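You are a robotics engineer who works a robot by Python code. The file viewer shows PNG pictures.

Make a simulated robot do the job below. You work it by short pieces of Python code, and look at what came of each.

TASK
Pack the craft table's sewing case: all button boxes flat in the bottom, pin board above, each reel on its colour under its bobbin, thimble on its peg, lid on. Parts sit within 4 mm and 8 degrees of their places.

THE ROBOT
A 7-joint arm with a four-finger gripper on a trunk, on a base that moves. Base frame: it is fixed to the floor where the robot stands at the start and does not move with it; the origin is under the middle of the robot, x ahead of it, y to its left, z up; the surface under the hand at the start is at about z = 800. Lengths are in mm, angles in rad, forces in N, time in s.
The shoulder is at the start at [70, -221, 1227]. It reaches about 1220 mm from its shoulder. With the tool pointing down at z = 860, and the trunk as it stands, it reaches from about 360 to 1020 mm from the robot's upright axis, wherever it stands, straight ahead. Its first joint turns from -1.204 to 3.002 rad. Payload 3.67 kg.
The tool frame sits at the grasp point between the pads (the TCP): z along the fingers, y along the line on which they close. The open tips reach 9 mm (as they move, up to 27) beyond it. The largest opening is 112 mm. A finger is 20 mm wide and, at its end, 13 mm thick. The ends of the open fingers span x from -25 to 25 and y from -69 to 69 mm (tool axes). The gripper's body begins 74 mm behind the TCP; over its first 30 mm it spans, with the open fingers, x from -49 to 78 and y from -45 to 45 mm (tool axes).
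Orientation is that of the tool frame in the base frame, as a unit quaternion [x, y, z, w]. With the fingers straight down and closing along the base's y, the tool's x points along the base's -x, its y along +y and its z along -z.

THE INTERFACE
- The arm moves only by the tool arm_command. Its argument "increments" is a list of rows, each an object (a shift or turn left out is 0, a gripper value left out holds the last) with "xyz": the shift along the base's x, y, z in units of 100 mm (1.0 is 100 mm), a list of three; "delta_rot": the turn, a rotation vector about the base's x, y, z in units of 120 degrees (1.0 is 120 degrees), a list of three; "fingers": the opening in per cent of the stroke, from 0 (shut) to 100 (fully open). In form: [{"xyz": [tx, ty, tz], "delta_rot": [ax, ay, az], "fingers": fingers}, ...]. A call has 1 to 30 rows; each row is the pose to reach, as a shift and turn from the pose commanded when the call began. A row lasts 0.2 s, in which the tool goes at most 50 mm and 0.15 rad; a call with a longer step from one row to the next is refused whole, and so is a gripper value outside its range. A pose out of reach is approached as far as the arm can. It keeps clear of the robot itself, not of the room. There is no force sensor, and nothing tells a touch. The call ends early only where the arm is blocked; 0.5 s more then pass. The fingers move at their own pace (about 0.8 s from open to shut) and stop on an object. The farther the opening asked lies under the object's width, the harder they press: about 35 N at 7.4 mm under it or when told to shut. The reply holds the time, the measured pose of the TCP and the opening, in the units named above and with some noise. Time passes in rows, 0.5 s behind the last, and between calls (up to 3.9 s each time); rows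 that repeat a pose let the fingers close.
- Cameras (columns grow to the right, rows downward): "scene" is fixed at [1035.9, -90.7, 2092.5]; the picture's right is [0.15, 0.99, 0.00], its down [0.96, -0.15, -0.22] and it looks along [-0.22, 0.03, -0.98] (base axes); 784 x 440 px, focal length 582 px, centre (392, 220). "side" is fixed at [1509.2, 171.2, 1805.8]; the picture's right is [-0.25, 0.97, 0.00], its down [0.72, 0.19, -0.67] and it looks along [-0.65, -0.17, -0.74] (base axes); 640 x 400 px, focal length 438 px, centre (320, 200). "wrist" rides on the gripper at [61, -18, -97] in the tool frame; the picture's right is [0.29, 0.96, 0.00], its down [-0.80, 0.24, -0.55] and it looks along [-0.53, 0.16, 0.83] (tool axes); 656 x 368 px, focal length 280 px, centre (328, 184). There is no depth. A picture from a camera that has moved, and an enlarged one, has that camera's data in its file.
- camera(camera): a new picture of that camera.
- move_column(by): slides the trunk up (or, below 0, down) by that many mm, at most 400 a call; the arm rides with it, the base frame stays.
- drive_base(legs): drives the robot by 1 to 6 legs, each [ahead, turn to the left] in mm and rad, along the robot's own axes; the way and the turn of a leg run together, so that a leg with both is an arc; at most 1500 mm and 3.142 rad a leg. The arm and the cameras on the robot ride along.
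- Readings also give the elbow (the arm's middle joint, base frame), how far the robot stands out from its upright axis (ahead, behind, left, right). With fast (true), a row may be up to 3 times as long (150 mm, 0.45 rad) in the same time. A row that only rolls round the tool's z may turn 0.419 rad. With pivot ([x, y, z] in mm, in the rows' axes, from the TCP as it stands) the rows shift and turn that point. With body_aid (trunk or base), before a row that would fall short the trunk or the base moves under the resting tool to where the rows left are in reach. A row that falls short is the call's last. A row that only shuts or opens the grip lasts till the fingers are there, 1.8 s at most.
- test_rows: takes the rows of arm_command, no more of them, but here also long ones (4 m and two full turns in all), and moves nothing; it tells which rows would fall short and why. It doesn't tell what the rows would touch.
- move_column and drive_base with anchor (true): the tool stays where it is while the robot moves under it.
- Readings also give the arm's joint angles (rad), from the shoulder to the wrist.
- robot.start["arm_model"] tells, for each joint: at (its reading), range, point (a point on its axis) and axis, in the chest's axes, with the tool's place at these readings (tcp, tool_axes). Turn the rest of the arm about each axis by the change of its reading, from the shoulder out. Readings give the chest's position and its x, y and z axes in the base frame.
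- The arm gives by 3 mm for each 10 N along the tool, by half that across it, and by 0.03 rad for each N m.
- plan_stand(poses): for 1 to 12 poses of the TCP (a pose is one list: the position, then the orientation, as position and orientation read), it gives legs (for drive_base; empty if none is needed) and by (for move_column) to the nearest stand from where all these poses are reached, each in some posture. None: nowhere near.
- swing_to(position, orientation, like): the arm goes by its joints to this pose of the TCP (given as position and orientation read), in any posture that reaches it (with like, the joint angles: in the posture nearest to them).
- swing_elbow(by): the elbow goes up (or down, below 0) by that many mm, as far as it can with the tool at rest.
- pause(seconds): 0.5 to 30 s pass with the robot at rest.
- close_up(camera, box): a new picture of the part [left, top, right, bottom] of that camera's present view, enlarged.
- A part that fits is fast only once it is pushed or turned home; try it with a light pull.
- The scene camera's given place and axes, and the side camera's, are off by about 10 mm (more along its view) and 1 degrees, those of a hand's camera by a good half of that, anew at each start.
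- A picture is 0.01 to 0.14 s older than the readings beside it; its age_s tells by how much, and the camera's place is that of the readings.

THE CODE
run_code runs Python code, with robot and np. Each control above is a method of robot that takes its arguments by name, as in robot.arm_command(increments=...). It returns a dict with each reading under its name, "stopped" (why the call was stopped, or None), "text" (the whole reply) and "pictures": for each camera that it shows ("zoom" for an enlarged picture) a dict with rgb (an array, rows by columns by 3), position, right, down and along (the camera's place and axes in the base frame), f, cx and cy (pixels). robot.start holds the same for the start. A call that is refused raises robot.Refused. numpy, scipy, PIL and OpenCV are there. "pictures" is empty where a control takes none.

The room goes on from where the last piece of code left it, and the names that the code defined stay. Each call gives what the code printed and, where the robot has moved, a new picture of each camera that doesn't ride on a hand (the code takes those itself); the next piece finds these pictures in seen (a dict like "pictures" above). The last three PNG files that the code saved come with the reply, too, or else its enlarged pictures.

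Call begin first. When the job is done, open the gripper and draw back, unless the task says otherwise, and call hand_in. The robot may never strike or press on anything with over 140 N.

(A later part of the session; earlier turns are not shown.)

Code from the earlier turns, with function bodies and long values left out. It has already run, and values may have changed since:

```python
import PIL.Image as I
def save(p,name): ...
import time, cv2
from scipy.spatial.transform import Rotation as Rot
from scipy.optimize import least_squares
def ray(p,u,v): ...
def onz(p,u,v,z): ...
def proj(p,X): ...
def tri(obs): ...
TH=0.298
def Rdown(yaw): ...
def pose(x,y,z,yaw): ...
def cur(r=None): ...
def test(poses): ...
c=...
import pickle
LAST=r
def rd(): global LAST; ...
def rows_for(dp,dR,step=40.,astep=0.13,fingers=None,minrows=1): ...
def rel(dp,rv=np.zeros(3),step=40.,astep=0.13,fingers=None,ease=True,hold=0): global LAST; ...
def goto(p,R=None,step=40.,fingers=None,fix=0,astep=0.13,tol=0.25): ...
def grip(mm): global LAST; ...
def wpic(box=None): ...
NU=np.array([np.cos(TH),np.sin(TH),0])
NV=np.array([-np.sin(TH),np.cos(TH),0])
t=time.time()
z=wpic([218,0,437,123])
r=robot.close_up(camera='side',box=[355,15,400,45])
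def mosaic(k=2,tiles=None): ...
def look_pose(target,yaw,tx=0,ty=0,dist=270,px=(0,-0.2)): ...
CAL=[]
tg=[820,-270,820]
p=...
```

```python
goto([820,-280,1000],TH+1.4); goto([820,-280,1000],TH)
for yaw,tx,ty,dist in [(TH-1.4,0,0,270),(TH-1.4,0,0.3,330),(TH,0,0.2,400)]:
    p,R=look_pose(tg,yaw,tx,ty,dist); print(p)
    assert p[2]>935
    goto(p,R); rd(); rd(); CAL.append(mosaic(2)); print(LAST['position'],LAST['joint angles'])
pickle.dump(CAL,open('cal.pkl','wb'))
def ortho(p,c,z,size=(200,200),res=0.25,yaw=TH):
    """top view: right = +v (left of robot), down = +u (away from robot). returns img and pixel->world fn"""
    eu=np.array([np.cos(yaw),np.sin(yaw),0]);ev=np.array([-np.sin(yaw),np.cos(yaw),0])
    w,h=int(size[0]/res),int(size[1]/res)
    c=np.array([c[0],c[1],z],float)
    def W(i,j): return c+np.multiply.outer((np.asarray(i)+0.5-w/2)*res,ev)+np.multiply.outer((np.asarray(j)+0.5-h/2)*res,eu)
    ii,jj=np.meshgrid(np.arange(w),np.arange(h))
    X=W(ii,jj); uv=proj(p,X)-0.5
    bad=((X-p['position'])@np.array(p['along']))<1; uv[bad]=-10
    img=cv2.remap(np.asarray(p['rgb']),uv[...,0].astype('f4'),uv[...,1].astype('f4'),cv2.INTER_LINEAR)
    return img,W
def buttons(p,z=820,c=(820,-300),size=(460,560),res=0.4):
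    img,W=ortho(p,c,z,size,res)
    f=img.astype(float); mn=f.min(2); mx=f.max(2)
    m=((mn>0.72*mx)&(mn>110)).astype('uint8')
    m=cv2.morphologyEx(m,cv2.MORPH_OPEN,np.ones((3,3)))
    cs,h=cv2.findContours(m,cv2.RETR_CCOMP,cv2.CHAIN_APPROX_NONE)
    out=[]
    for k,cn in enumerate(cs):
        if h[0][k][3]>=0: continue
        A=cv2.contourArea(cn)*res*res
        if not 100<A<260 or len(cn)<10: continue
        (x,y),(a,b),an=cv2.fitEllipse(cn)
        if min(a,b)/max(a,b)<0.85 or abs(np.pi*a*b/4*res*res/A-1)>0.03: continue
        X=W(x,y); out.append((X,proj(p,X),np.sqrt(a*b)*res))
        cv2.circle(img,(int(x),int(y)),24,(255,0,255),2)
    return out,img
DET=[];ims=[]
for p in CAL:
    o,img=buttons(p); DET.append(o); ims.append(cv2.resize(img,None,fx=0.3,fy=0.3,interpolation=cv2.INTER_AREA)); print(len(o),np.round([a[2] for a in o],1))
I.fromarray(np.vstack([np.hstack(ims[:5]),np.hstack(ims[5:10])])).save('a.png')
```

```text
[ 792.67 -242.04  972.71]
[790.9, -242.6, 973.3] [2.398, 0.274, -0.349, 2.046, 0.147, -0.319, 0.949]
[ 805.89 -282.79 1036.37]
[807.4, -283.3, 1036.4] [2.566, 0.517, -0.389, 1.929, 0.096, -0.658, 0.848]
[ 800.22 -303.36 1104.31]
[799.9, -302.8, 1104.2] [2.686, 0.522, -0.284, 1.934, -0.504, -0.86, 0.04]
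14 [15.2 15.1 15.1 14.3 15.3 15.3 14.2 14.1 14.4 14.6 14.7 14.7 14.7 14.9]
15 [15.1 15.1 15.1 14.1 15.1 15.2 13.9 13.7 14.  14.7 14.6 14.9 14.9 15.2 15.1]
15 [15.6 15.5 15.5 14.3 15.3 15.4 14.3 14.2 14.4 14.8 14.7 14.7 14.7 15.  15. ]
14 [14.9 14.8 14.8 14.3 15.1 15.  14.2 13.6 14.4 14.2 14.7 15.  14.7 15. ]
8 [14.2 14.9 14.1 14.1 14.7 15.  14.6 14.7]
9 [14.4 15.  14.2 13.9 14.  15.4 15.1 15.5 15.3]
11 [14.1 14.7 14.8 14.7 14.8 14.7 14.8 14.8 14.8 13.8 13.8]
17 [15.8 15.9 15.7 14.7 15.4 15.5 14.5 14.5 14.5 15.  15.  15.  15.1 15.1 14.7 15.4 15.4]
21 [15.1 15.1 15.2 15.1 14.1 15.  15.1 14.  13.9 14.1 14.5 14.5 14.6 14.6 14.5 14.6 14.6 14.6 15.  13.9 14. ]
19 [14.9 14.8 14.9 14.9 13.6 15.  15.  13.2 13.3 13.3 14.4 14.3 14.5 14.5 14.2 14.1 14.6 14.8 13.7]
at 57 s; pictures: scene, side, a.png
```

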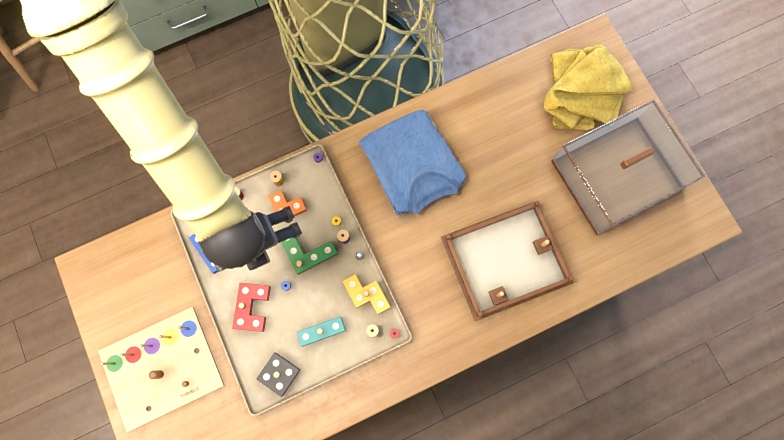

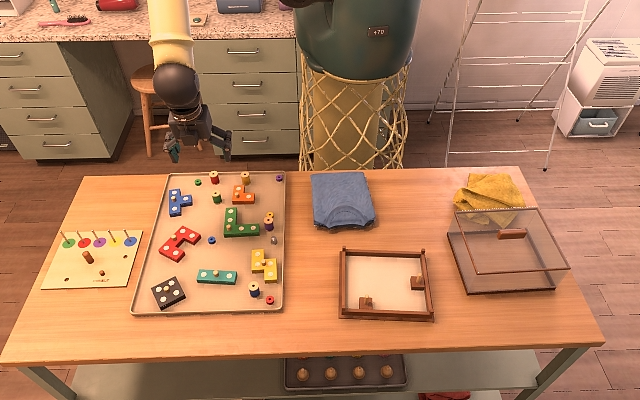

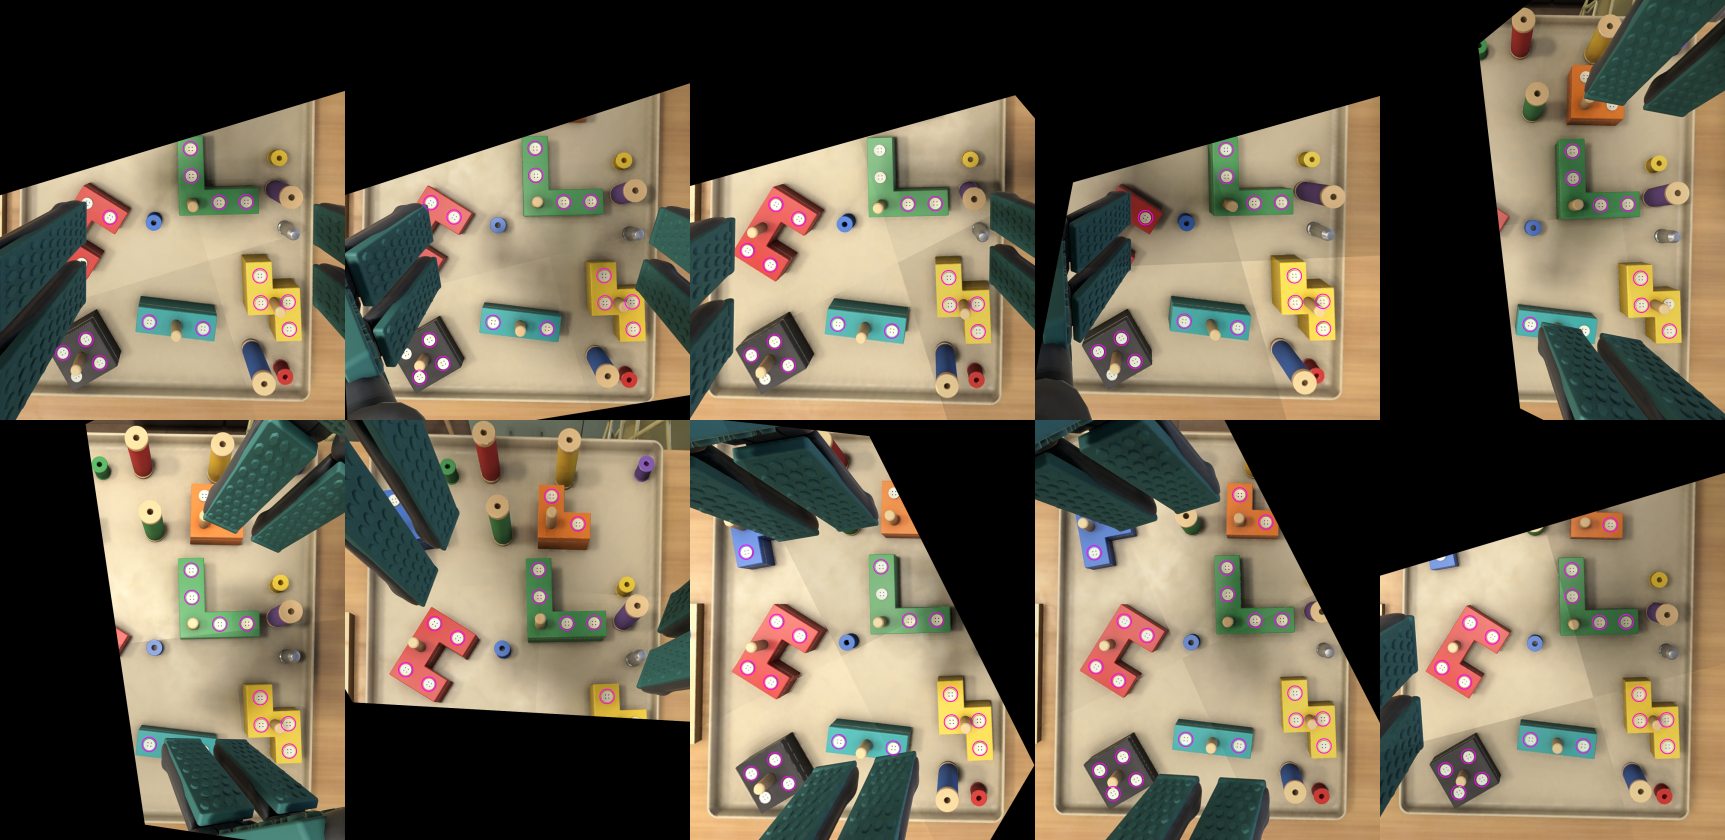

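```python
PTS=[];OBS=[]
for vi in [8,9,1,0,2,3,4,5,6,7]:
    for X,uv,d in DET[vi]:
        k=[i for i,P in enumerate(PTS) if np.linalg.norm(P[:2]-X[:2])<14]
        if k: k=k[0]
        else: PTS.append(X); k=len(PTS)-1
        OBS.append((vi,k,uv))
PTS=np.array(PTS); print(len(PTS),len(OBS))
def corr(p,h):
    Rc=np.array([p['right'],p['down'],p['along']]).T
    U,_,Vt=np.linalg.svd(Rc); Rc=U@Vt
    R2=Rc@Rot.from_rotvec(h[:3]).as_matrix()
    q=dict(p); q['position']=np.array(p['position'])+Rc@h[3:6]; q['right'],q['down'],q['along']=R2.T
    if len(h)>6: q['f']=p['f']*(1+h[6])
    return q
def fit(nh,k1=False,perview=0):
    def res(x,parts=False):
        h=x[:nh]; kk=x[nh] if k1 else 0; o=nh+k1
        P=np.c_[x[o:o+2*len(PTS)].reshape(-1,2),np.full(len(PTS),x[o+2*len(PTS)])]
        cams=[corr(p,h) for p in CAL]
        if perview:
            pv=x[-6*len(CAL):].reshape(-1,6); cams=[corr(c,a*[1e-3,1e-3,1e-3,1,1,1]) for c,a in zip(cams,pv)]
        r=[]
        for vi,k,uv in OBS:
            c=cams[vi]; q=proj(c,P[k]); d=(q-[c['cx'],c['cy']])/c['f']; q=q+d*c['f']*kk*(d@d)
            r.append(q-uv)
        r=np.array(r)
        if parts: return r,P
        return np.r_[r.ravel(),pv.ravel()*perview] if perview else r.ravel()
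    x0=np.r_[np.zeros(nh+k1),PTS[:,:2].ravel(),820,np.zeros(6*len(CAL) if perview else 0)]
    s=least_squares(res,x0,loss='soft_l1',f_scale=0.5,x_scale='jac')
    r,P=res(s.x,True)
    print('h',np.round(s.x[:3]*1000,2),'mrad',np.round(s.x[3:nh+k1],4),'z',P[0,2],'rms',np.sqrt((r**2).mean()))
    return s.x,r,P
x,r_,P=fit(6)
vi=np.array([o[0] for o in OBS])
for v in range(len(CAL)): print(v,r_[vi==v].mean(0),r_[vi==v].std(0))
x2,_,_=fit(7,True)
x3,r3,P3=fit(7,True,perview=0.3); print(x3[-60:].reshape(-1,6))
print(np.c_[P@NU,P@NV])
```

```text
21 143
h [  2.38   2.77 -25.36] mrad [ 3.15 -1.67 17.42] z 822.6398347520912 rms 1.033679538791582
0 [-1.75  0.84] [0.57 0.54]
1 [ 0.5  -0.41] [0.42 0.22]
2 [ 0.39 -1.22] [0.46 0.6 ]
3 [-0.03 -0.55] [0.79 0.89]
4 [1.39 0.01] [0.34 0.16]
5 [-1.01  0.33] [0.22 0.1 ]
6 [-0.5   1.26] [0.96 0.76]
7 [ 0.3  -0.44] [0.38 0.59]
8 [0.49 0.07] [0.28 0.25]
9 [-2.04  0.28] [0.69 0.31]
h [  2.59   2.75 -25.26] mrad [ 3.15 -1.57 17.12 -0.    0.  ] z 822.6650861208684 rms 1.0309572730192105
h [  0.78   0.82 -13.52] mrad [ 2.84 -1.42 14.42  0.    0.  ] z 823.0056063464741 rms 0.07176147200563249
[[-0.06 -0.62  1.44 -0.58  0.52  0.09]
 [ 0.26  0.9   0.16  0.23 -0.15  0.43]
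 [-0.23 -0.36  0.2   0.28 -0.99  0.13]
 [ 0.24 -0.2  -0.82  0.42  0.11 -1.17]
 [-0.05  0.41 -0.85  0.53  0.14 -0.1 ]
 [ 0.12 -0.23  0.15 -0.23  0.26  0.21]
 [-0.38  0.13 -0.76 -0.49  0.56 -0.69]
 [ 0.24 -0.11  1.64  0.41 -0.47  1.11]
 [-0.12  0.43  0.34  0.43 -0.21 -0.03]
 [-0.03 -0.27 -1.09 -1.21  0.14 -0.05]]
[[ 907.41 -638.78]
 [ 889.68 -609.72]
 [ 878.65 -655.82]
 [ 861.06 -627.39]
 [ 840.91 -376.4 ]
 [ 843.25 -482.48]
 [ 837.09 -549.48]
 [ 809.48 -411.99]
 [ 807.24 -378.36]
 [ 776.07 -414.1 ]
 [ 766.33 -635.19]
 [ 749.26 -664.01]
 [ 708.64 -601.05]
 [ 691.52 -630.17]
 [ 686.56 -466.39]
 [ 684.91 -432.81]
 [ 654.54 -501.51]
 [ 620.89 -503.24]
 [ 606.12 -670.84]
 [ 562.42 -455.77]
 [ 528.86 -489.62]]
at 57 s; pictures: none, as the robot has not moved
```

```python
def UV(u,v,z): return NU*u+NV*v+np.array([0,0,z])
def toUV(X): X=np.asarray(X); return np.stack([X@NU,X@NV,X[...,2]],-1)
h0=x3[:6].copy()
n0=len(CAL)
for u,v,z in [(560,-560,1150),(560,-560,1000),(640,-560,900),(760,-560,900),(760,-470,900),(640,-470,900),(640,-560,900),(560,-680,1000),(560,-430,1000),(700,-560,1050),(640,-560,900),(500,-560,960)]:
    goto(UV(u,v,z),TH); rd(); rd(); CAL.append(mosaic(2)); 
    o,img=buttons(corr(CAL[-1],h0),823); DET.append(o)
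    print(toUV(LAST['position']),LAST['joint angles'],len(o),LAST['chest position'])
pickle.dump(CAL,open('cal.pkl','wb'))
```

```text
[ 559.2  -560.07 1150.9 ] [2.957, 0.384, -0.599, 2.229, -0.394, -0.574, -0.209] 22 [62.2, -57.8, 1297.1]
[ 560.73 -560.23 1000.1 ] [2.649, 0.497, -0.559, 2.227, -0.426, -0.258, -0.185] 21 [62.4, -57.9, 1297.1]
[ 639.01 -560.11  899.4 ] [2.363, 0.555, -0.384, 2.016, -0.391, -0.222, -0.148] 14 [62.5, -57.9, 1297.1]
[ 760.62 -559.59  898.6 ] [2.251, 0.55, -0.237, 1.738, -0.339, -0.422, -0.143] 9 [62.4, -59.4, 1297.2]
[ 760.1  -469.67  901.7 ] [2.234, 0.421, -0.183, 1.82, -0.29, -0.372, -0.056] 5 [62.2, -59.2, 1297.2]
[ 640.57 -471.25  899.5 ] [2.316, 0.415, -0.293, 2.098, -0.312, -0.154, -0.063] 12 [62.1, -59.1, 1297.2]
[ 639.91 -560.59  900.  ] [2.36, 0.548, -0.384, 2.016, -0.374, -0.218, -0.161] 15 [62.3, -59.3, 1297.2]
[ 561.08 -678.96 1000.8 ] [2.745, 0.656, -0.698, 2.056, -0.489, -0.391, -0.321] 15 [61.6, -59.3, 1295.9]
[ 558.19 -428.16 1000.7 ] [2.569, 0.302, -0.361, 2.361, -0.298, -0.15, -0.04] 15 [61.5, -59.0, 1295.9]
[ 699.15 -561.52 1047.6 ] [2.599, 0.49, -0.391, 1.941, -0.358, -0.534, -0.154] 18 [61.6, -59.2, 1296.0]
[ 639.91 -560.59  901.9 ] [2.363, 0.553, -0.384, 2.012, -0.387, -0.23, -0.15] 14 [61.6, -59.2, 1296.0]
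[ 500.63 -559.03  957.3 ] [2.588, 0.518, -0.62, 2.318, -0.442, -0.096, -0.216] 20 [61.5, -59.1, 1296.0]
at 93 s; pictures: scene, side, 196_zoom.png, 197_zoom.png, 198_zoom.png
```

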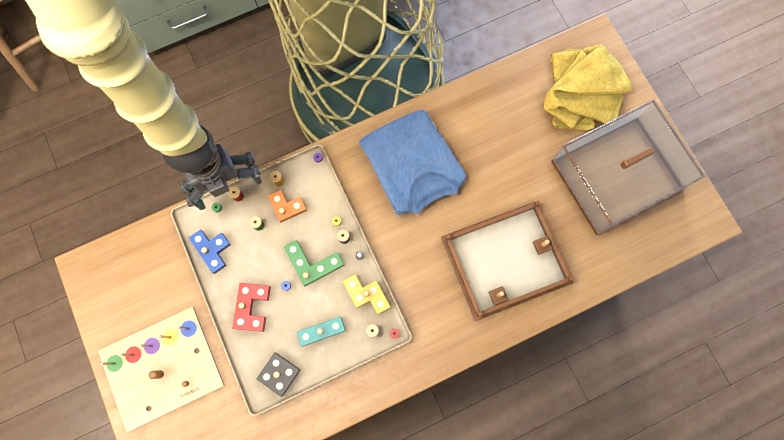

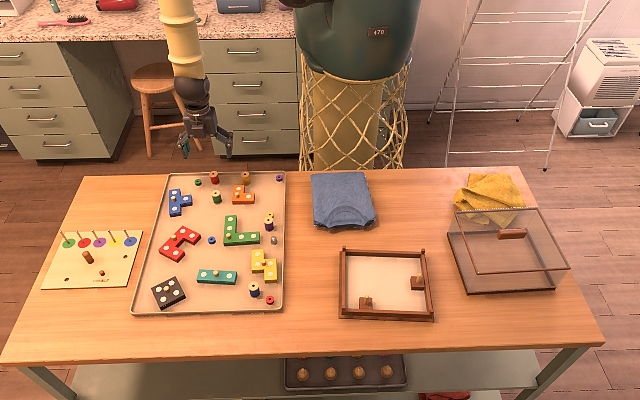

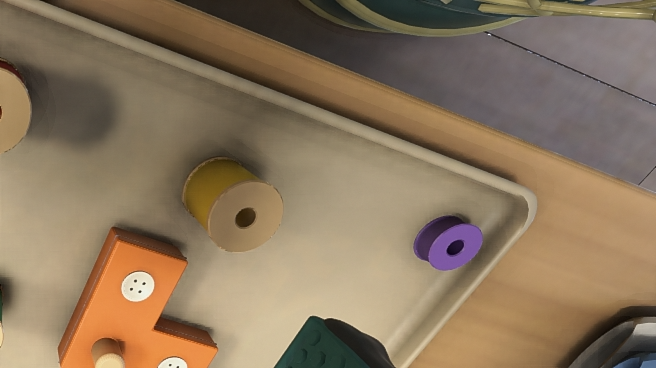

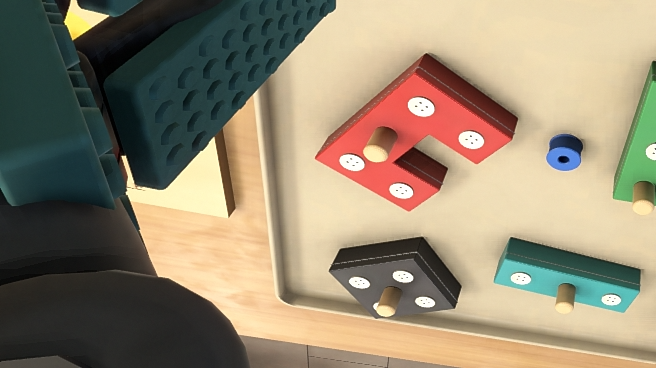

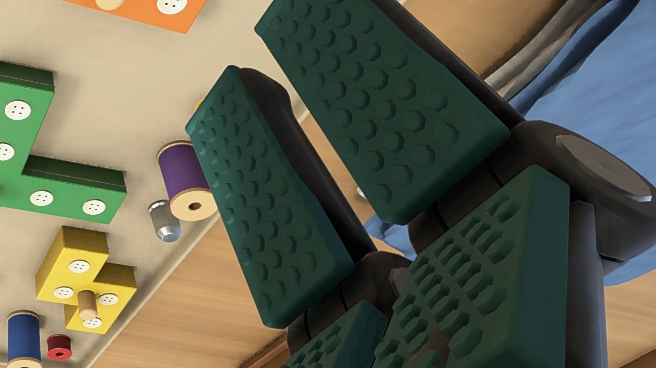

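```python
ims=[]
for k in range(9,len(CAL)):
    img,W=ortho(corr(CAL[k],h0),UV(690,-500,0),823,(330,400),1.0); img=img.copy()
    cv2.putText(img,str(k),(5,25),0,0.8,(255,255,255),2); ims.append(img)
ims.append(np.zeros_like(ims[0]));ims.append(np.zeros_like(ims[0]))
I.fromarray(np.vstack([np.hstack(ims[i:i+5]) for i in (0,5,10)])).save('a.png')
```

```text
at 93 s; pictures: a.png
```

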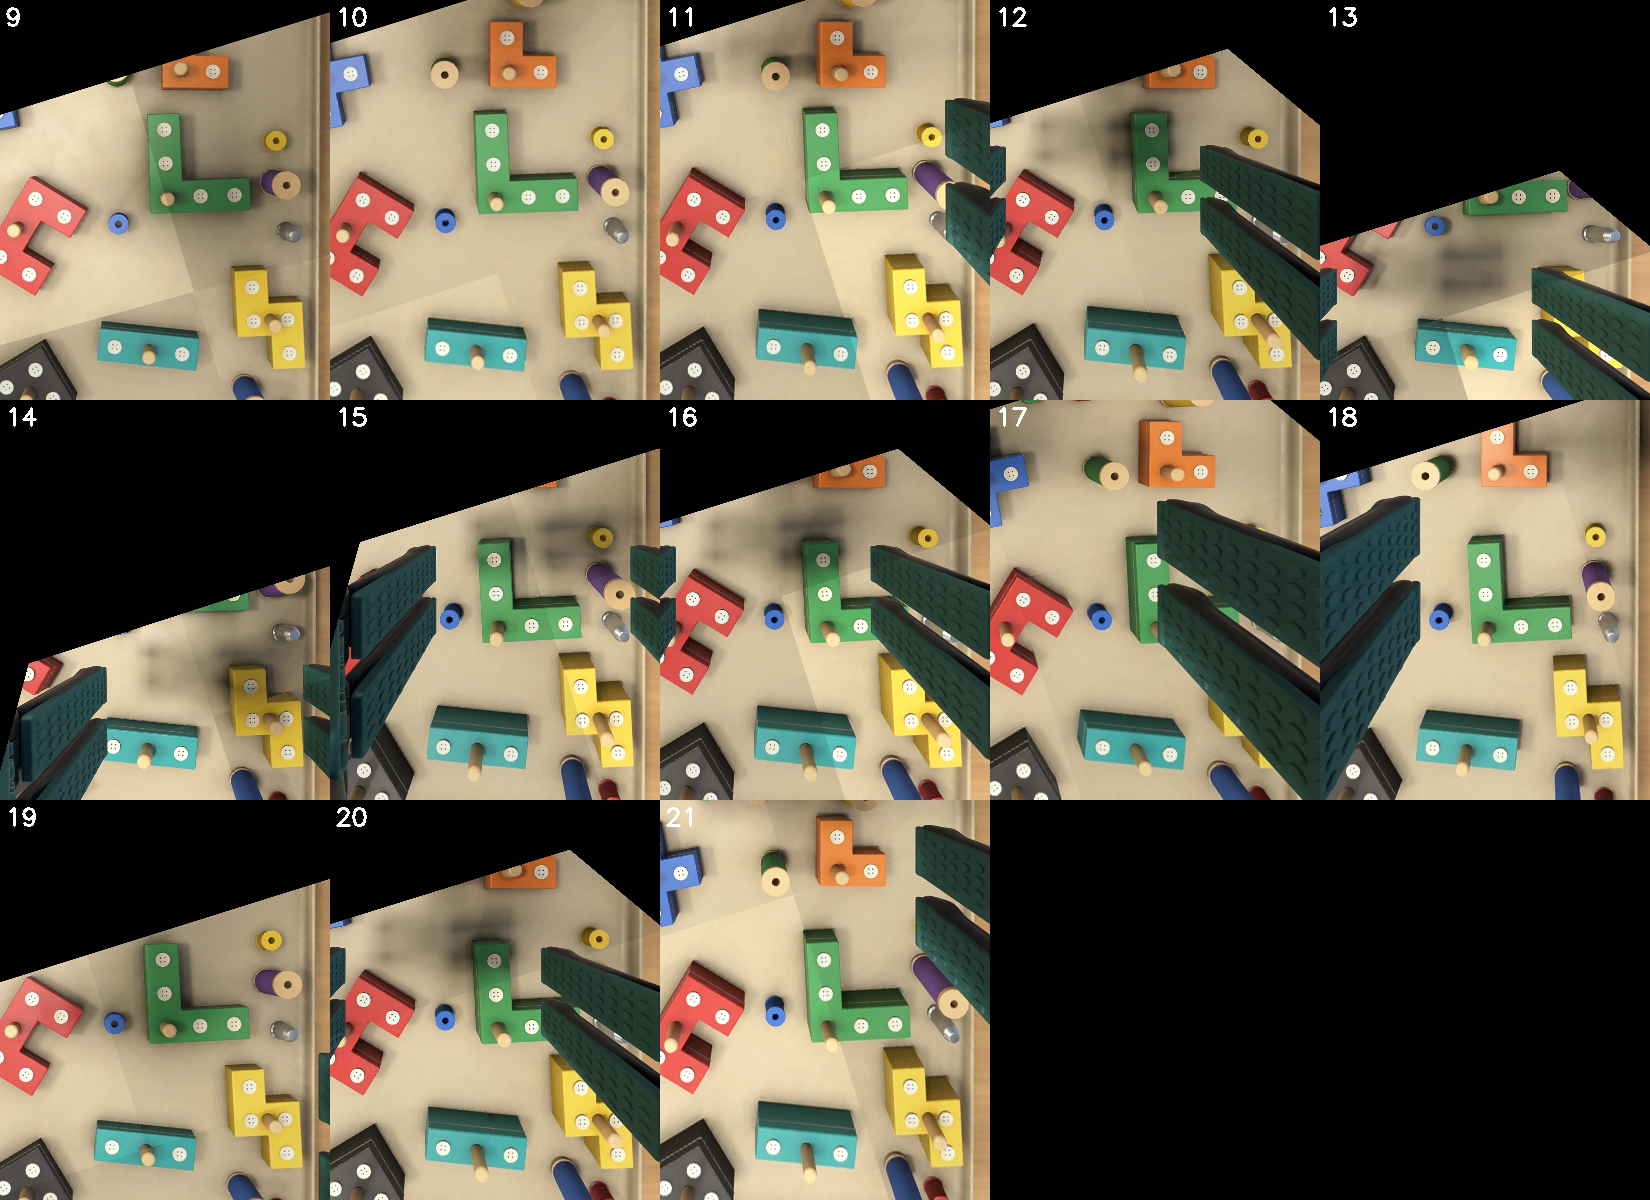

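```python
DET=[buttons(corr(p,h0),823)[0] for p in CAL]
def isgreen(X):
    u,v,_=toUV(X); return 600<u<730 and -520<v<-415
PTS=[];OBS=[];TAG=[]
for vi in [10,8,9,1,0,2,3,4,5,6,7]+list(range(11,len(CAL))):
    for X,uv,d in DET[vi]:
        tag=isgreen(X) and vi>=15
        k=[i for i,P in enumerate(PTS) if np.linalg.norm(P[:2]-X[:2])<12 and TAG[i]==tag]
        if k: k=k[0]
        else: PTS.append(X); TAG.append(tag); k=len(PTS)-1
        if np.hypot(*(X-CAL[vi]['position'])[:2])<1.9*(CAL[vi]['position'][2]-823): OBS.append((vi,k,uv))
PTS=np.array(PTS); print(len(PTS),len(OBS))
x,r_,P=fit(6)
x3,r3,P3=fit(6,False,perview=0.3); pv=x3[-6*len(CAL):].reshape(-1,6)
for c,a in zip(CAL,pv):
    Rc=np.array([c['right'],c['down'],c['along']]).T
    print(toUV(c['tcp']),'rot',toUV(Rc@a[:3]),'pos',toUV(Rc@a[3:]))
print(toUV(P3))
```

```text
27 316
h [  1.15   2.01 -13.69] mrad [ 2.7  -1.32 14.5 ] z 822.6026146177803 rms 1.0591383600809505
h [  0.94   1.26 -13.61] mrad [ 2.93 -1.38 14.46] z 822.7414594071603 rms 0.07122973022708548
[ 666.88 -509.56  973.8 ] rot [ 0.08  0.01 -1.46] pos [ 0.47 -0.79  0.32]
[ 729.93 -511.04  974.5 ] rot [0.59 0.48 0.26] pos [-0.14 -0.11 -0.31]
[ 660.43 -453.92  986.8 ] rot [-0.36 -0.43 -0.16] pos [-0.98 -0.39 -0.47]
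[ 680.98 -562.43  960.1 ] rot [-1.01 -0.37  0.61] pos [-0.73 -0.54  1.1 ]
[ 710.31 -537.44  974.3 ] rot [ 0.08 -0.21  1.03] pos [-0.46 -0.29  0.25]
[ 717.53 -484.63  965.7 ] rot [-0.18 -0.36 -0.01] pos [ 0.25  0.17 -0.05]
[ 743.84 -498.78  972.1 ] rot [0.51 0.66 0.78] pos [0.02 0.46 0.94]
[ 684.81 -464.12  973.3 ] rot [ 0.51 -0.59 -1.33] pos [ 0.11 -0.19 -1.11]
[ 688.63 -507.87 1036.4 ] rot [-0.11 -0.07 -0.11] pos [0.07 0.14 0.23]
[ 675.74 -524.31 1104.2 ] rot [-0.81 -0.27  1.02] pos [ 0.33 -1.56  0.39]
[ 559.2  -560.07 1150.9 ] rot [0.19 0.34 1.01] pos [-0.22  0.13 -0.37]
[ 560.73 -560.23 1000.1 ] rot [-0.67 -0.33 -1.48] pos [-0.74  0.06  0.79]
[ 639.01 -560.11  899.4 ] rot [0.82 0.67 0.87] pos [-0.12  0.49 -0.12]
[ 760.62 -559.59  898.6 ] rot [-0.01 -1.17  0.42] pos [-0.46  0.12 -0.13]
[ 760.1  -469.67  901.7 ] rot [ 0.21 -0.09 -0.52] pos [ 0.85 -0.23  0.21]
[ 640.57 -471.25  899.5 ] rot [ 0.43  0.23 -0.58] pos [ 0.63 -0.14 -0.16]
[ 639.91 -560.59  900.  ] rot [0.03 0.79 0.35] pos [0.44 0.75 0.05]
[ 561.08 -678.96 1000.8 ] rot [ 0.23 -0.51  0.11] pos [-0.42  0.01 -0.04]
[ 558.19 -428.16 1000.7 ] rot [-0.04  0.41  0.25] pos [ 0.27  0.26 -0.53]
[ 699.15 -561.52 1047.6 ] rot [ 0.48  0.05 -1.24] pos [ 0.7   1.17 -0.41]
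[ 639.91 -560.59  901.9 ] rot [-0.06  0.7   0.59] pos [-0.17 -0.2  -0.21]
[ 500.63 -559.03  957.3 ] rot [ 0.53 -0.34 -0.53] pos [ 0.23  0.06 -0.23]
[[ 907.7  -642.59  822.74]
 [ 890.17 -613.43  822.74]
 [ 878.55 -660.08  822.74]
 [ 861.03 -630.99  822.74]
 [ 843.9  -376.76  822.74]
 [ 844.92 -484.18  822.74]
 [ 837.83 -551.71  822.74]
 [ 811.63 -412.4   822.74]
 [ 809.87 -378.37  822.74]
 [ 777.74 -414.06  822.74]
 [ 765.34 -637.52  822.74]
 [ 747.74 -666.6   822.74]
 [ 707.27 -602.34  822.74]
 [ 689.66 -631.35  822.74]
 [ 686.68 -465.81  822.74]
 [ 685.45 -431.85  822.74]
 [ 653.96 -501.02  822.74]
 [ 620.03 -502.29  822.74]
 [ 603.46 -670.75  822.74]
 [ 563.66 -643.84  822.74]
 [ 561.74 -453.74  822.74]
 [ 527.47 -487.37  822.74]
 [ 716.74 -463.29  822.74]
 [ 714.98 -429.42  822.74]
 [ 684.52 -498.94  822.74]
 [ 650.59 -500.69  822.74]
 [ 536.79 -683.6   822.74]]
at 93 s; pictures: none, as the robot has not moved
```

```python
HE=x3[:6].copy()
Rs=[];ts=[]
for c in CAL:
    Rt=Rot.from_quat(c['q']); Rs.append(Rt.inv()*Rot.from_matrix(np.array([c['right'],c['down'],c['along']]).T)); ts.append(Rt.inv().apply(c['position']-c['tcp']))
RCT=Rot.concatenate(Rs).mean(); TCT=np.mean(ts,0); print(RCT.as_matrix().T,TCT,np.std(ts,0))
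def fixcam(p):
    Rc=Rot.from_matrix(np.array([p['right'],p['down'],p['along']]).T)
    Rt=Rc*RCT.inv(); q=corr(p,HE); q['Rt']=Rt; q['tcp']=np.array(p['position'])-Rt.apply(TCT); return q
def shot(k=2,tiles=None): return fixcam(mosaic(k,tiles))
def toolcam(p):
    q=dict(p); Ri=p['Rt'].inv(); q['position']=Ri.apply(p['position']-p['tcp'])
    for n in ('right','down','along'): q[n]=Ri.apply(p[n])
    return q
def draw(img,p,pts,col=(255,0,255),closed=True,th=1):
    uv=proj(p,pts)-0.5
    cv2.polylines(img,[np.round(uv*16).astype(np.int32)],closed,col,th,cv2.LINE_AA,4)
def draw_pads(p,tip=9):
    t=toolcam(p); img=p['rgb'].copy(); g=p['gap']/2
    for s in (-1,1):
        for a,b in ((5,25),(-25,-5)):
            draw(img,t,np.array([[a,s*g,tip],[b,s*g,tip],[b,s*g,tip-40],[a,s*g,tip-40]]))
    return img
c=fixcam(CAL[-1]); print(toolcam(c)['position'])
I.fromarray(draw_pads(c)).save('a.png')
# track the commanded pose from here on
CP,CR=cur()
_rel=rel
def rel(dp,rv=np.zeros(3),*a,**k):
    global CP,CR
    try: r=_rel(dp,rv,*a,**k)
    except RuntimeError:
        CP,CR=cur(); raise
    CP=CP+np.asarray(dp,float); CR=Rot.from_rotvec(rv)*CR; return r
ERR=[]
def go(p=None,R=None,step=40.,fingers=None,astep=0.13,z=None):
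    p=CP.copy() if p is None else np.array(p,float)
    if z is not None: p[2]=z
    if R is None: R=CR
    if np.isscalar(R): R=Rdown(R)
    rel(p-CP,(R*CR.inv()).as_rotvec(),step,astep,fingers)
    a,b=rd(); e=np.r_[a-CP,(b*CR.inv()).as_rotvec()*1000]; ERR.append(np.r_[CP,e]); return e
print(go(z=1000)); print(go(UV(800,-90,1000),TH)); V1=shot(2); save(V1,'b.png')
```

```text
[[ 0.29  0.96 -0.  ]
 [-0.8   0.24 -0.55]
 [-0.53  0.16  0.83]] [ 60.76 -18.32 -95.9 ] [0.72 0.78 0.88]
[ 55.03 -13.53 -83.1 ]
[ 0.8 -0.2  1.3  0.   0.   0. ]
[ 1.83 -0.85  2.6  -1.98 -0.3  -0.91]
at 100 s; pictures: scene, side, a.png, b.png
```

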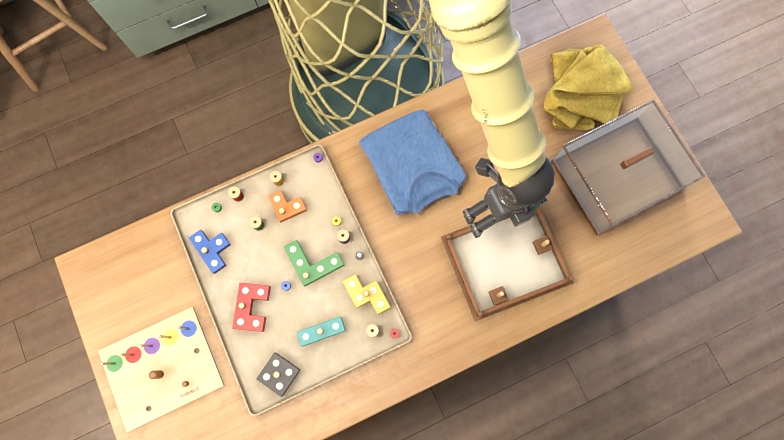

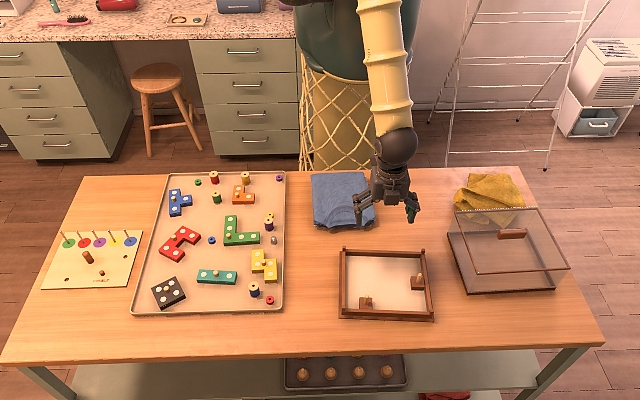

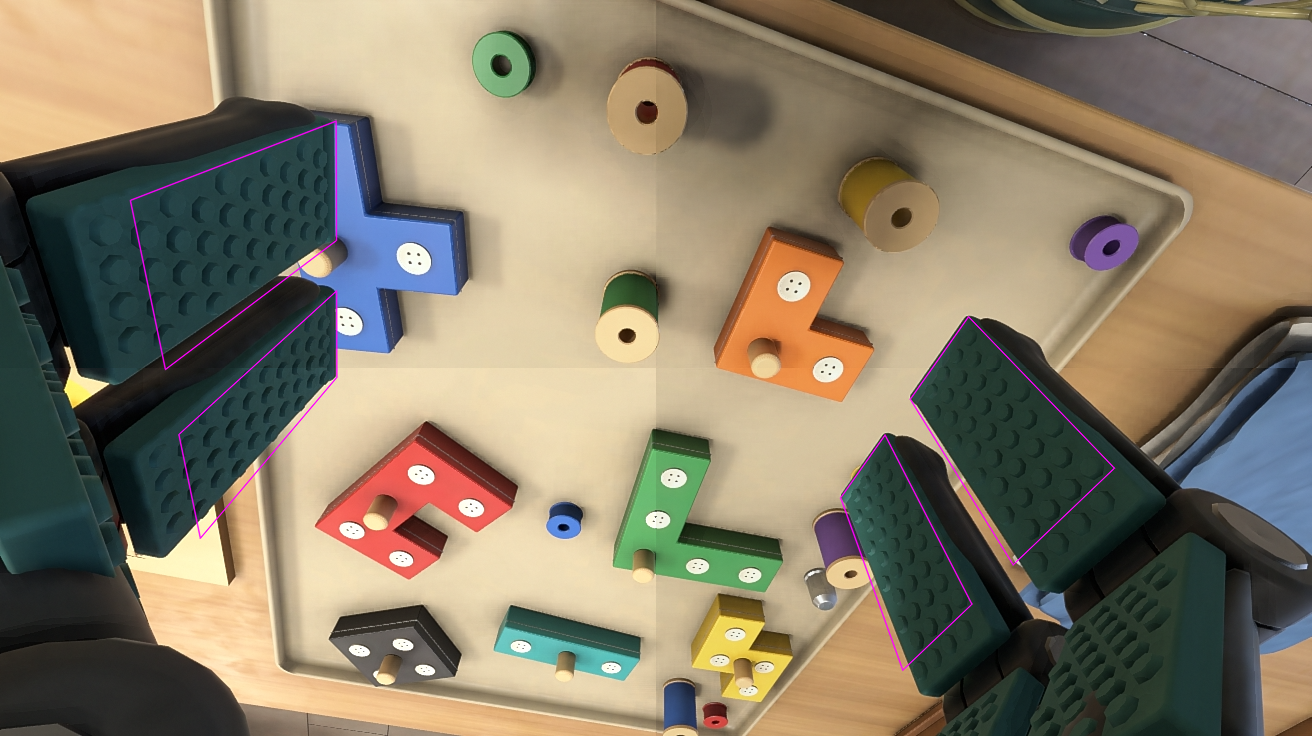

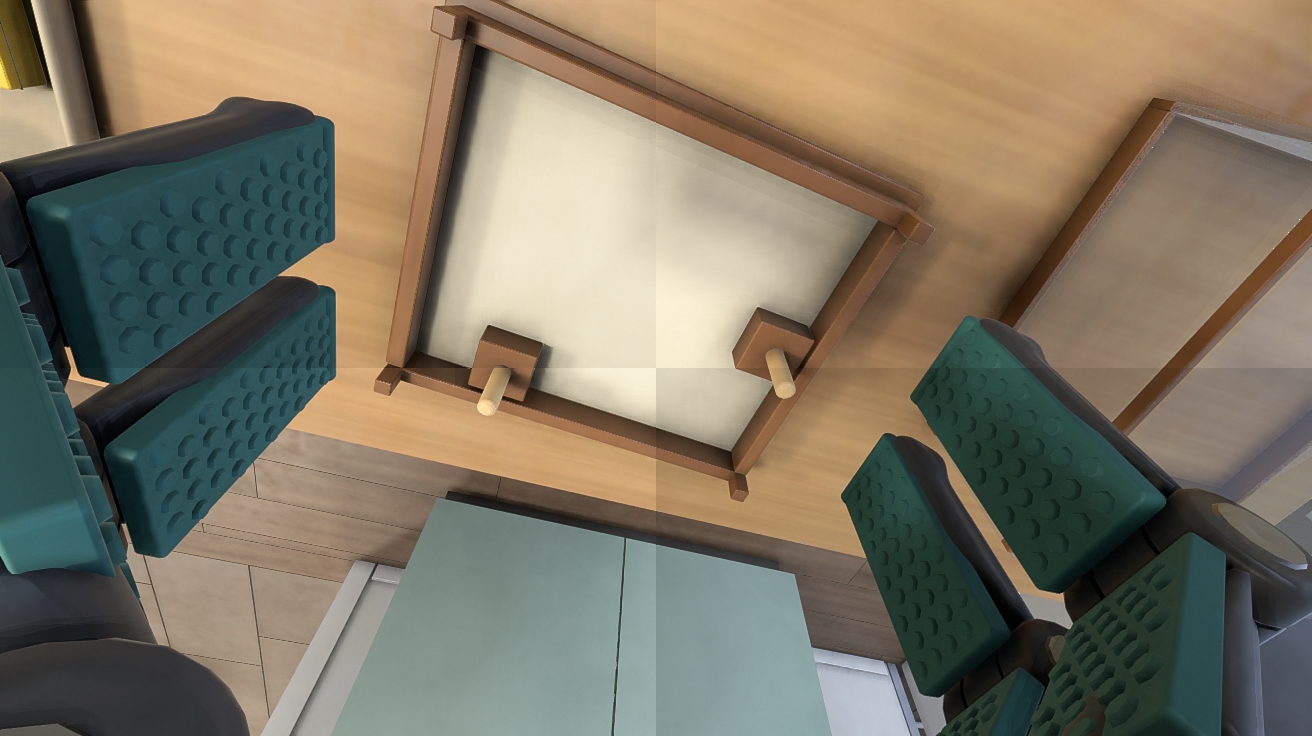

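```python
CV=[V1]
tgc=UV(897,-80,810)
for yaw,tx,ty,dist,px in [(TH-0.288,0,0.45,270,(0,-0.15)),(TH+1.3,0,0.1,290,(0,-0.25)),(TH-1.7,0,0.1,290,(0,-0.25))]:
    p,R=look_pose(tgc,yaw,tx,ty,dist,px); print(toUV(p))
    assert p[2]>935
    print(go(p,R),LAST['joint angles']); CV.append(shot(2))
for i,n in enumerate('abc'): save(CV[i+1],n+'.png')
```

```text
[ 912.01 -100.31  963.97]
[ 0.83  0.92  2.73  5.68 -0.27 -3.1 ] [1.951, 0.007, 0.112, 1.11, 0.103, -1.248, 0.421]
[903.   -96.64 988.5 ]
[ 1.32  1.75  2.6   0.88  4.11 -1.91] [2.121, 0.045, 0.278, 1.429, -0.476, -0.827, -0.709]
[888.71 -64.38 988.5 ]
[ 1.56 -0.79  2.   -0.89  2.89 -1.42] [2.187, -0.239, -0.075, 1.517, 0.476, -0.682, 1.611]
at 114 s; pictures: scene, side, a.png, b.png, c.png
```

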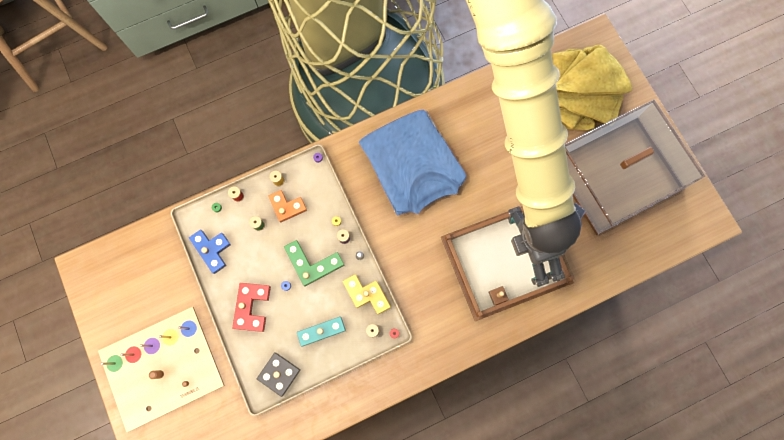

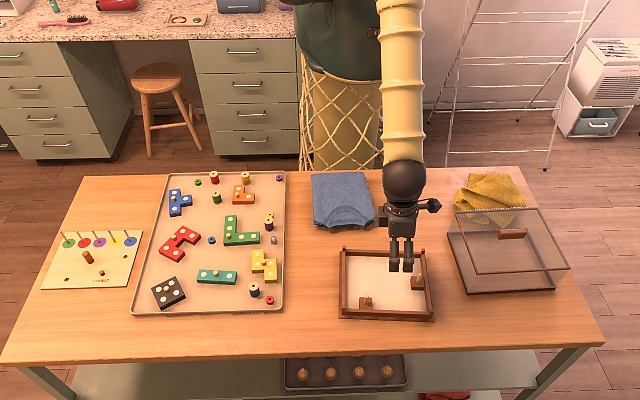

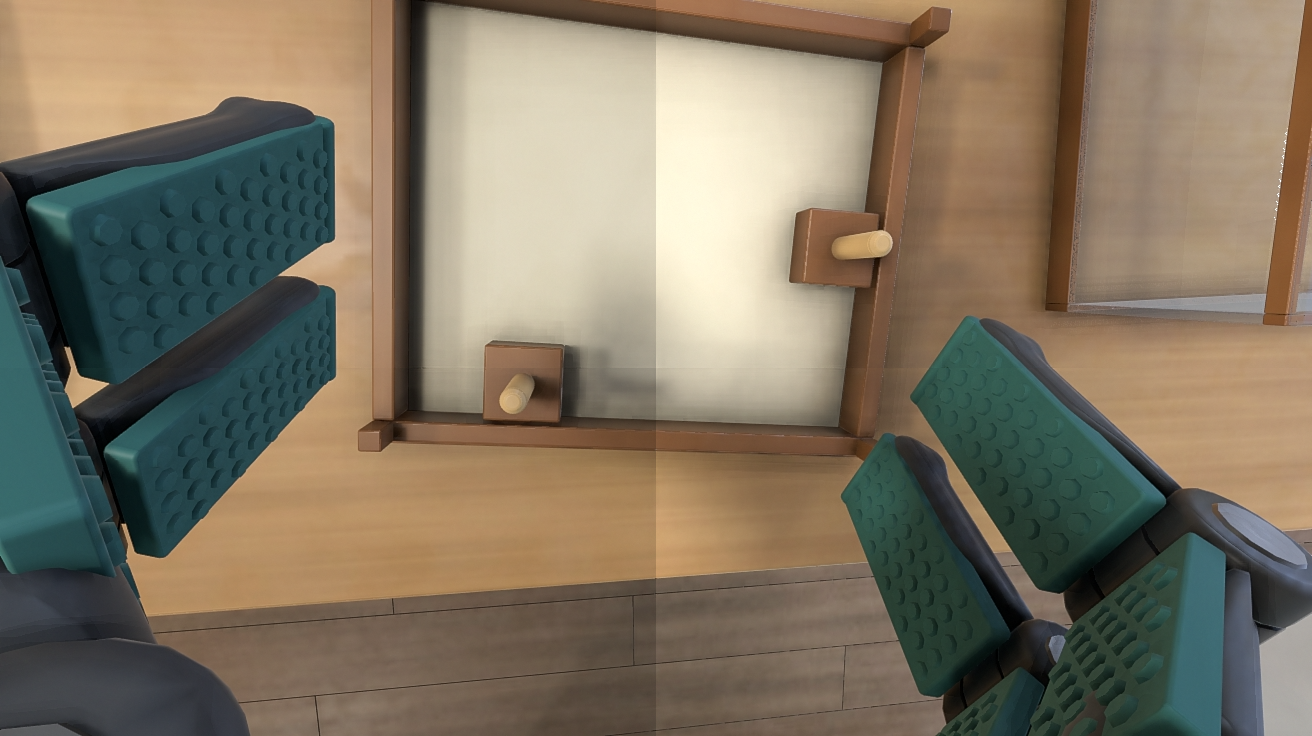

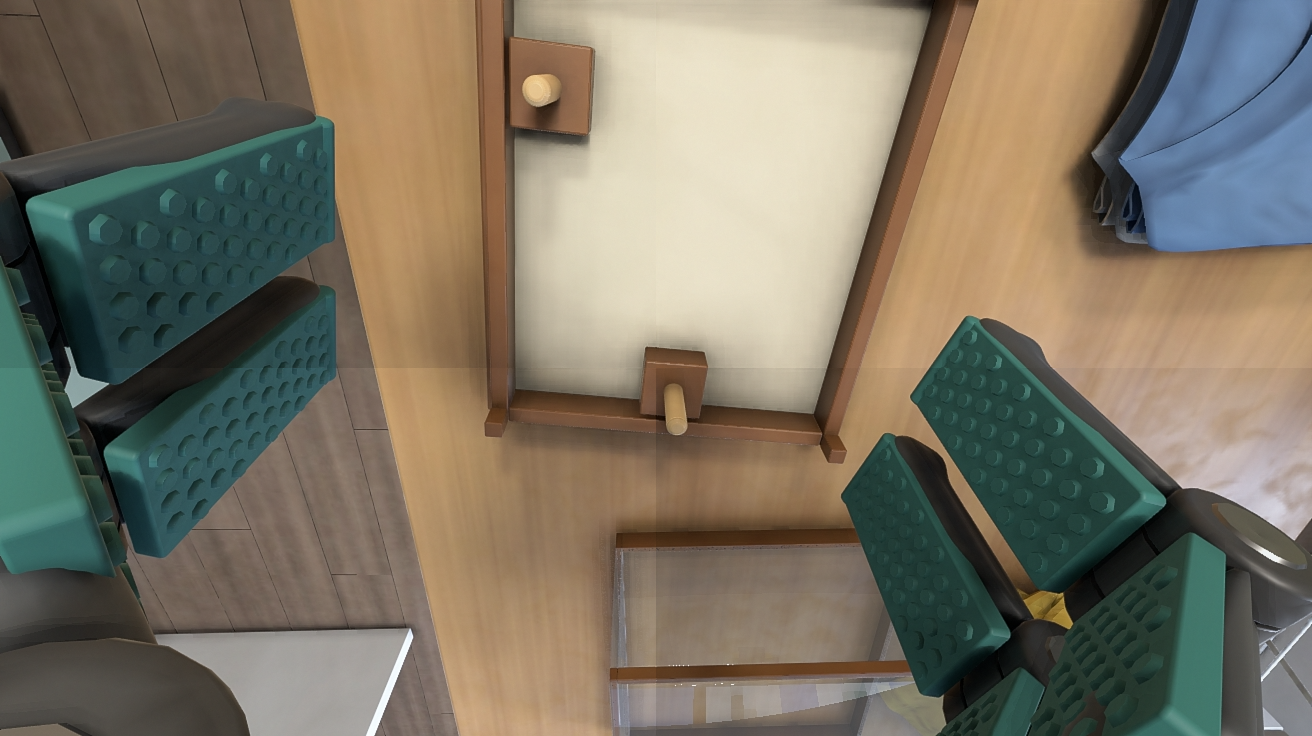

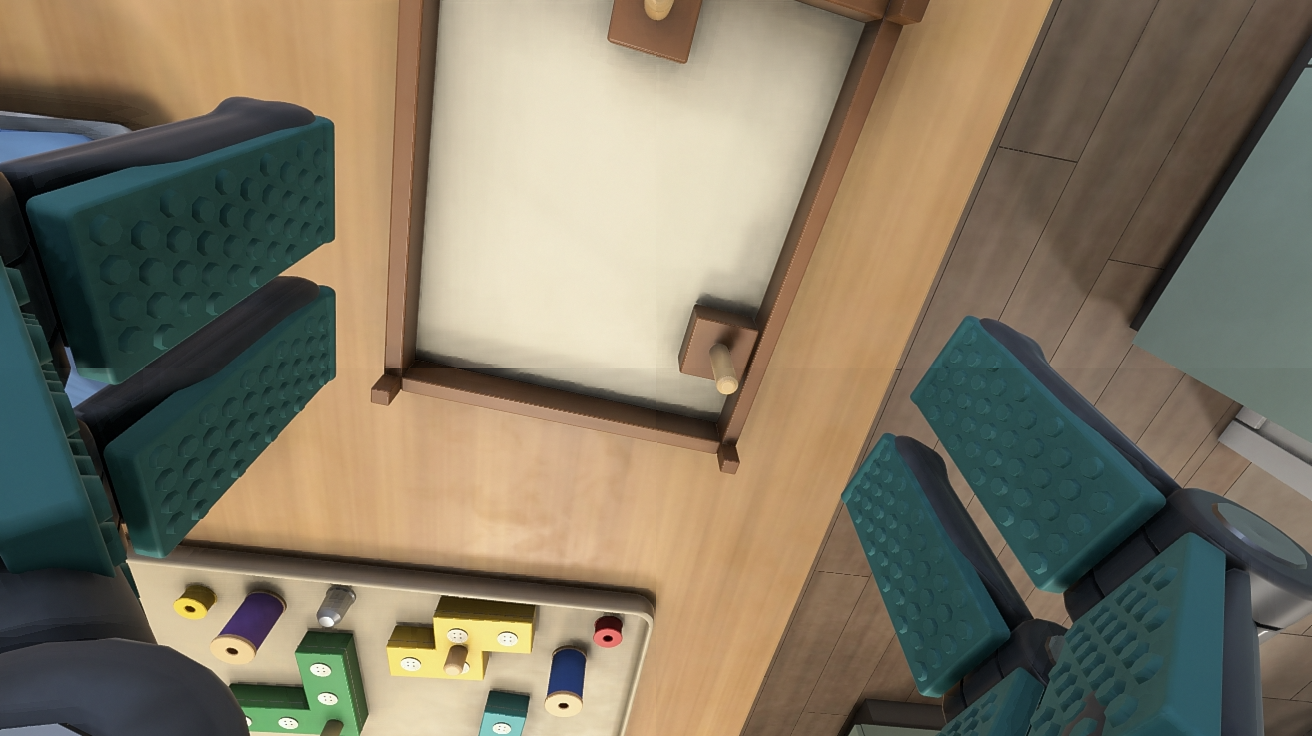

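```python
def T(views,**k):
    for n,o in k.items():
        X,r=tri([(views[i],u,v) for i,u,v in o]); print(n,toUV(X),np.abs(r).max())
T(CV,dowA=[(0,487,406),(1,513,402),(2,537,91),(3,728,385)],dowB=[(0,785,391),(1,881,243),(2,678,428)],
 fl_farL=[(0,416,352),(1,408,411)],fl_farR=[(0,732,452),(1,839,427),(2,516,390),(3,864,22)],fl_nearR=[(1,882,62),(2,813,413)],
 wall_farL=[(0,405,367),(1,393,421),(3,720,441)],wall_nearR=[(1,908,46),(2,822,432)],
 post_farL=[(0,384,387),(1,369,441),(3,729,466)],post_farR=[(0,738,494),(2,494,429)],post_nearR=[(0,921,232),(1,940,20),(2,836,456)],post_nearL=[(0,445,24),(3,381,397)],
 blkA1=[(0,481,341),(1,485,346),(2,594,47)],blkA2=[(0,537,358),(1,564,348),(2,589,134),(3,686,320)],blkA4=[(0,468,385),(1,483,420),(2,511,38)],
 blkB1=[(0,763,323),(1,812,209),(2,706,352),(3,608,39)],blkB2=[(0,741,367),(1,805,285),(2,645,348),(3,686,63)])
```

```text
dowA [ 940.17 -136.85  855.82] 2.7
dowB [882.46   3.9  859.49] 2.5
fl_farL [ 951.01 -187.95  811.69] 2.4
fl_farR [969.79  16.07 806.66] 3.0
fl_nearR [801.15  24.72 813.07] 1.2
wall_farL [ 952.99 -189.43  824.66] 4.8
wall_nearR [797.93  30.89 822.95] 0.9
post_farL [ 956.93 -193.93  840.57] 4.5
post_farR [974.52  18.99 840.48] 0.2
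post_nearR [794.6   34.66 839.88] 1.3
post_nearL [ 778.03 -178.98  839.86] 1.0
blkA1 [ 921.35 -151.    827.06] 3.0
blkA2 [ 922.48 -119.51  827.2 ] 4.8
blkA4 [ 952.95 -153.61  826.99] 2.0
blkB1 [866.42  -9.86 819.42] 10.8
blkB2 [898.7  -10.95 817.06] 10.0
at 114 s; pictures: none, as the robot has not moved
```

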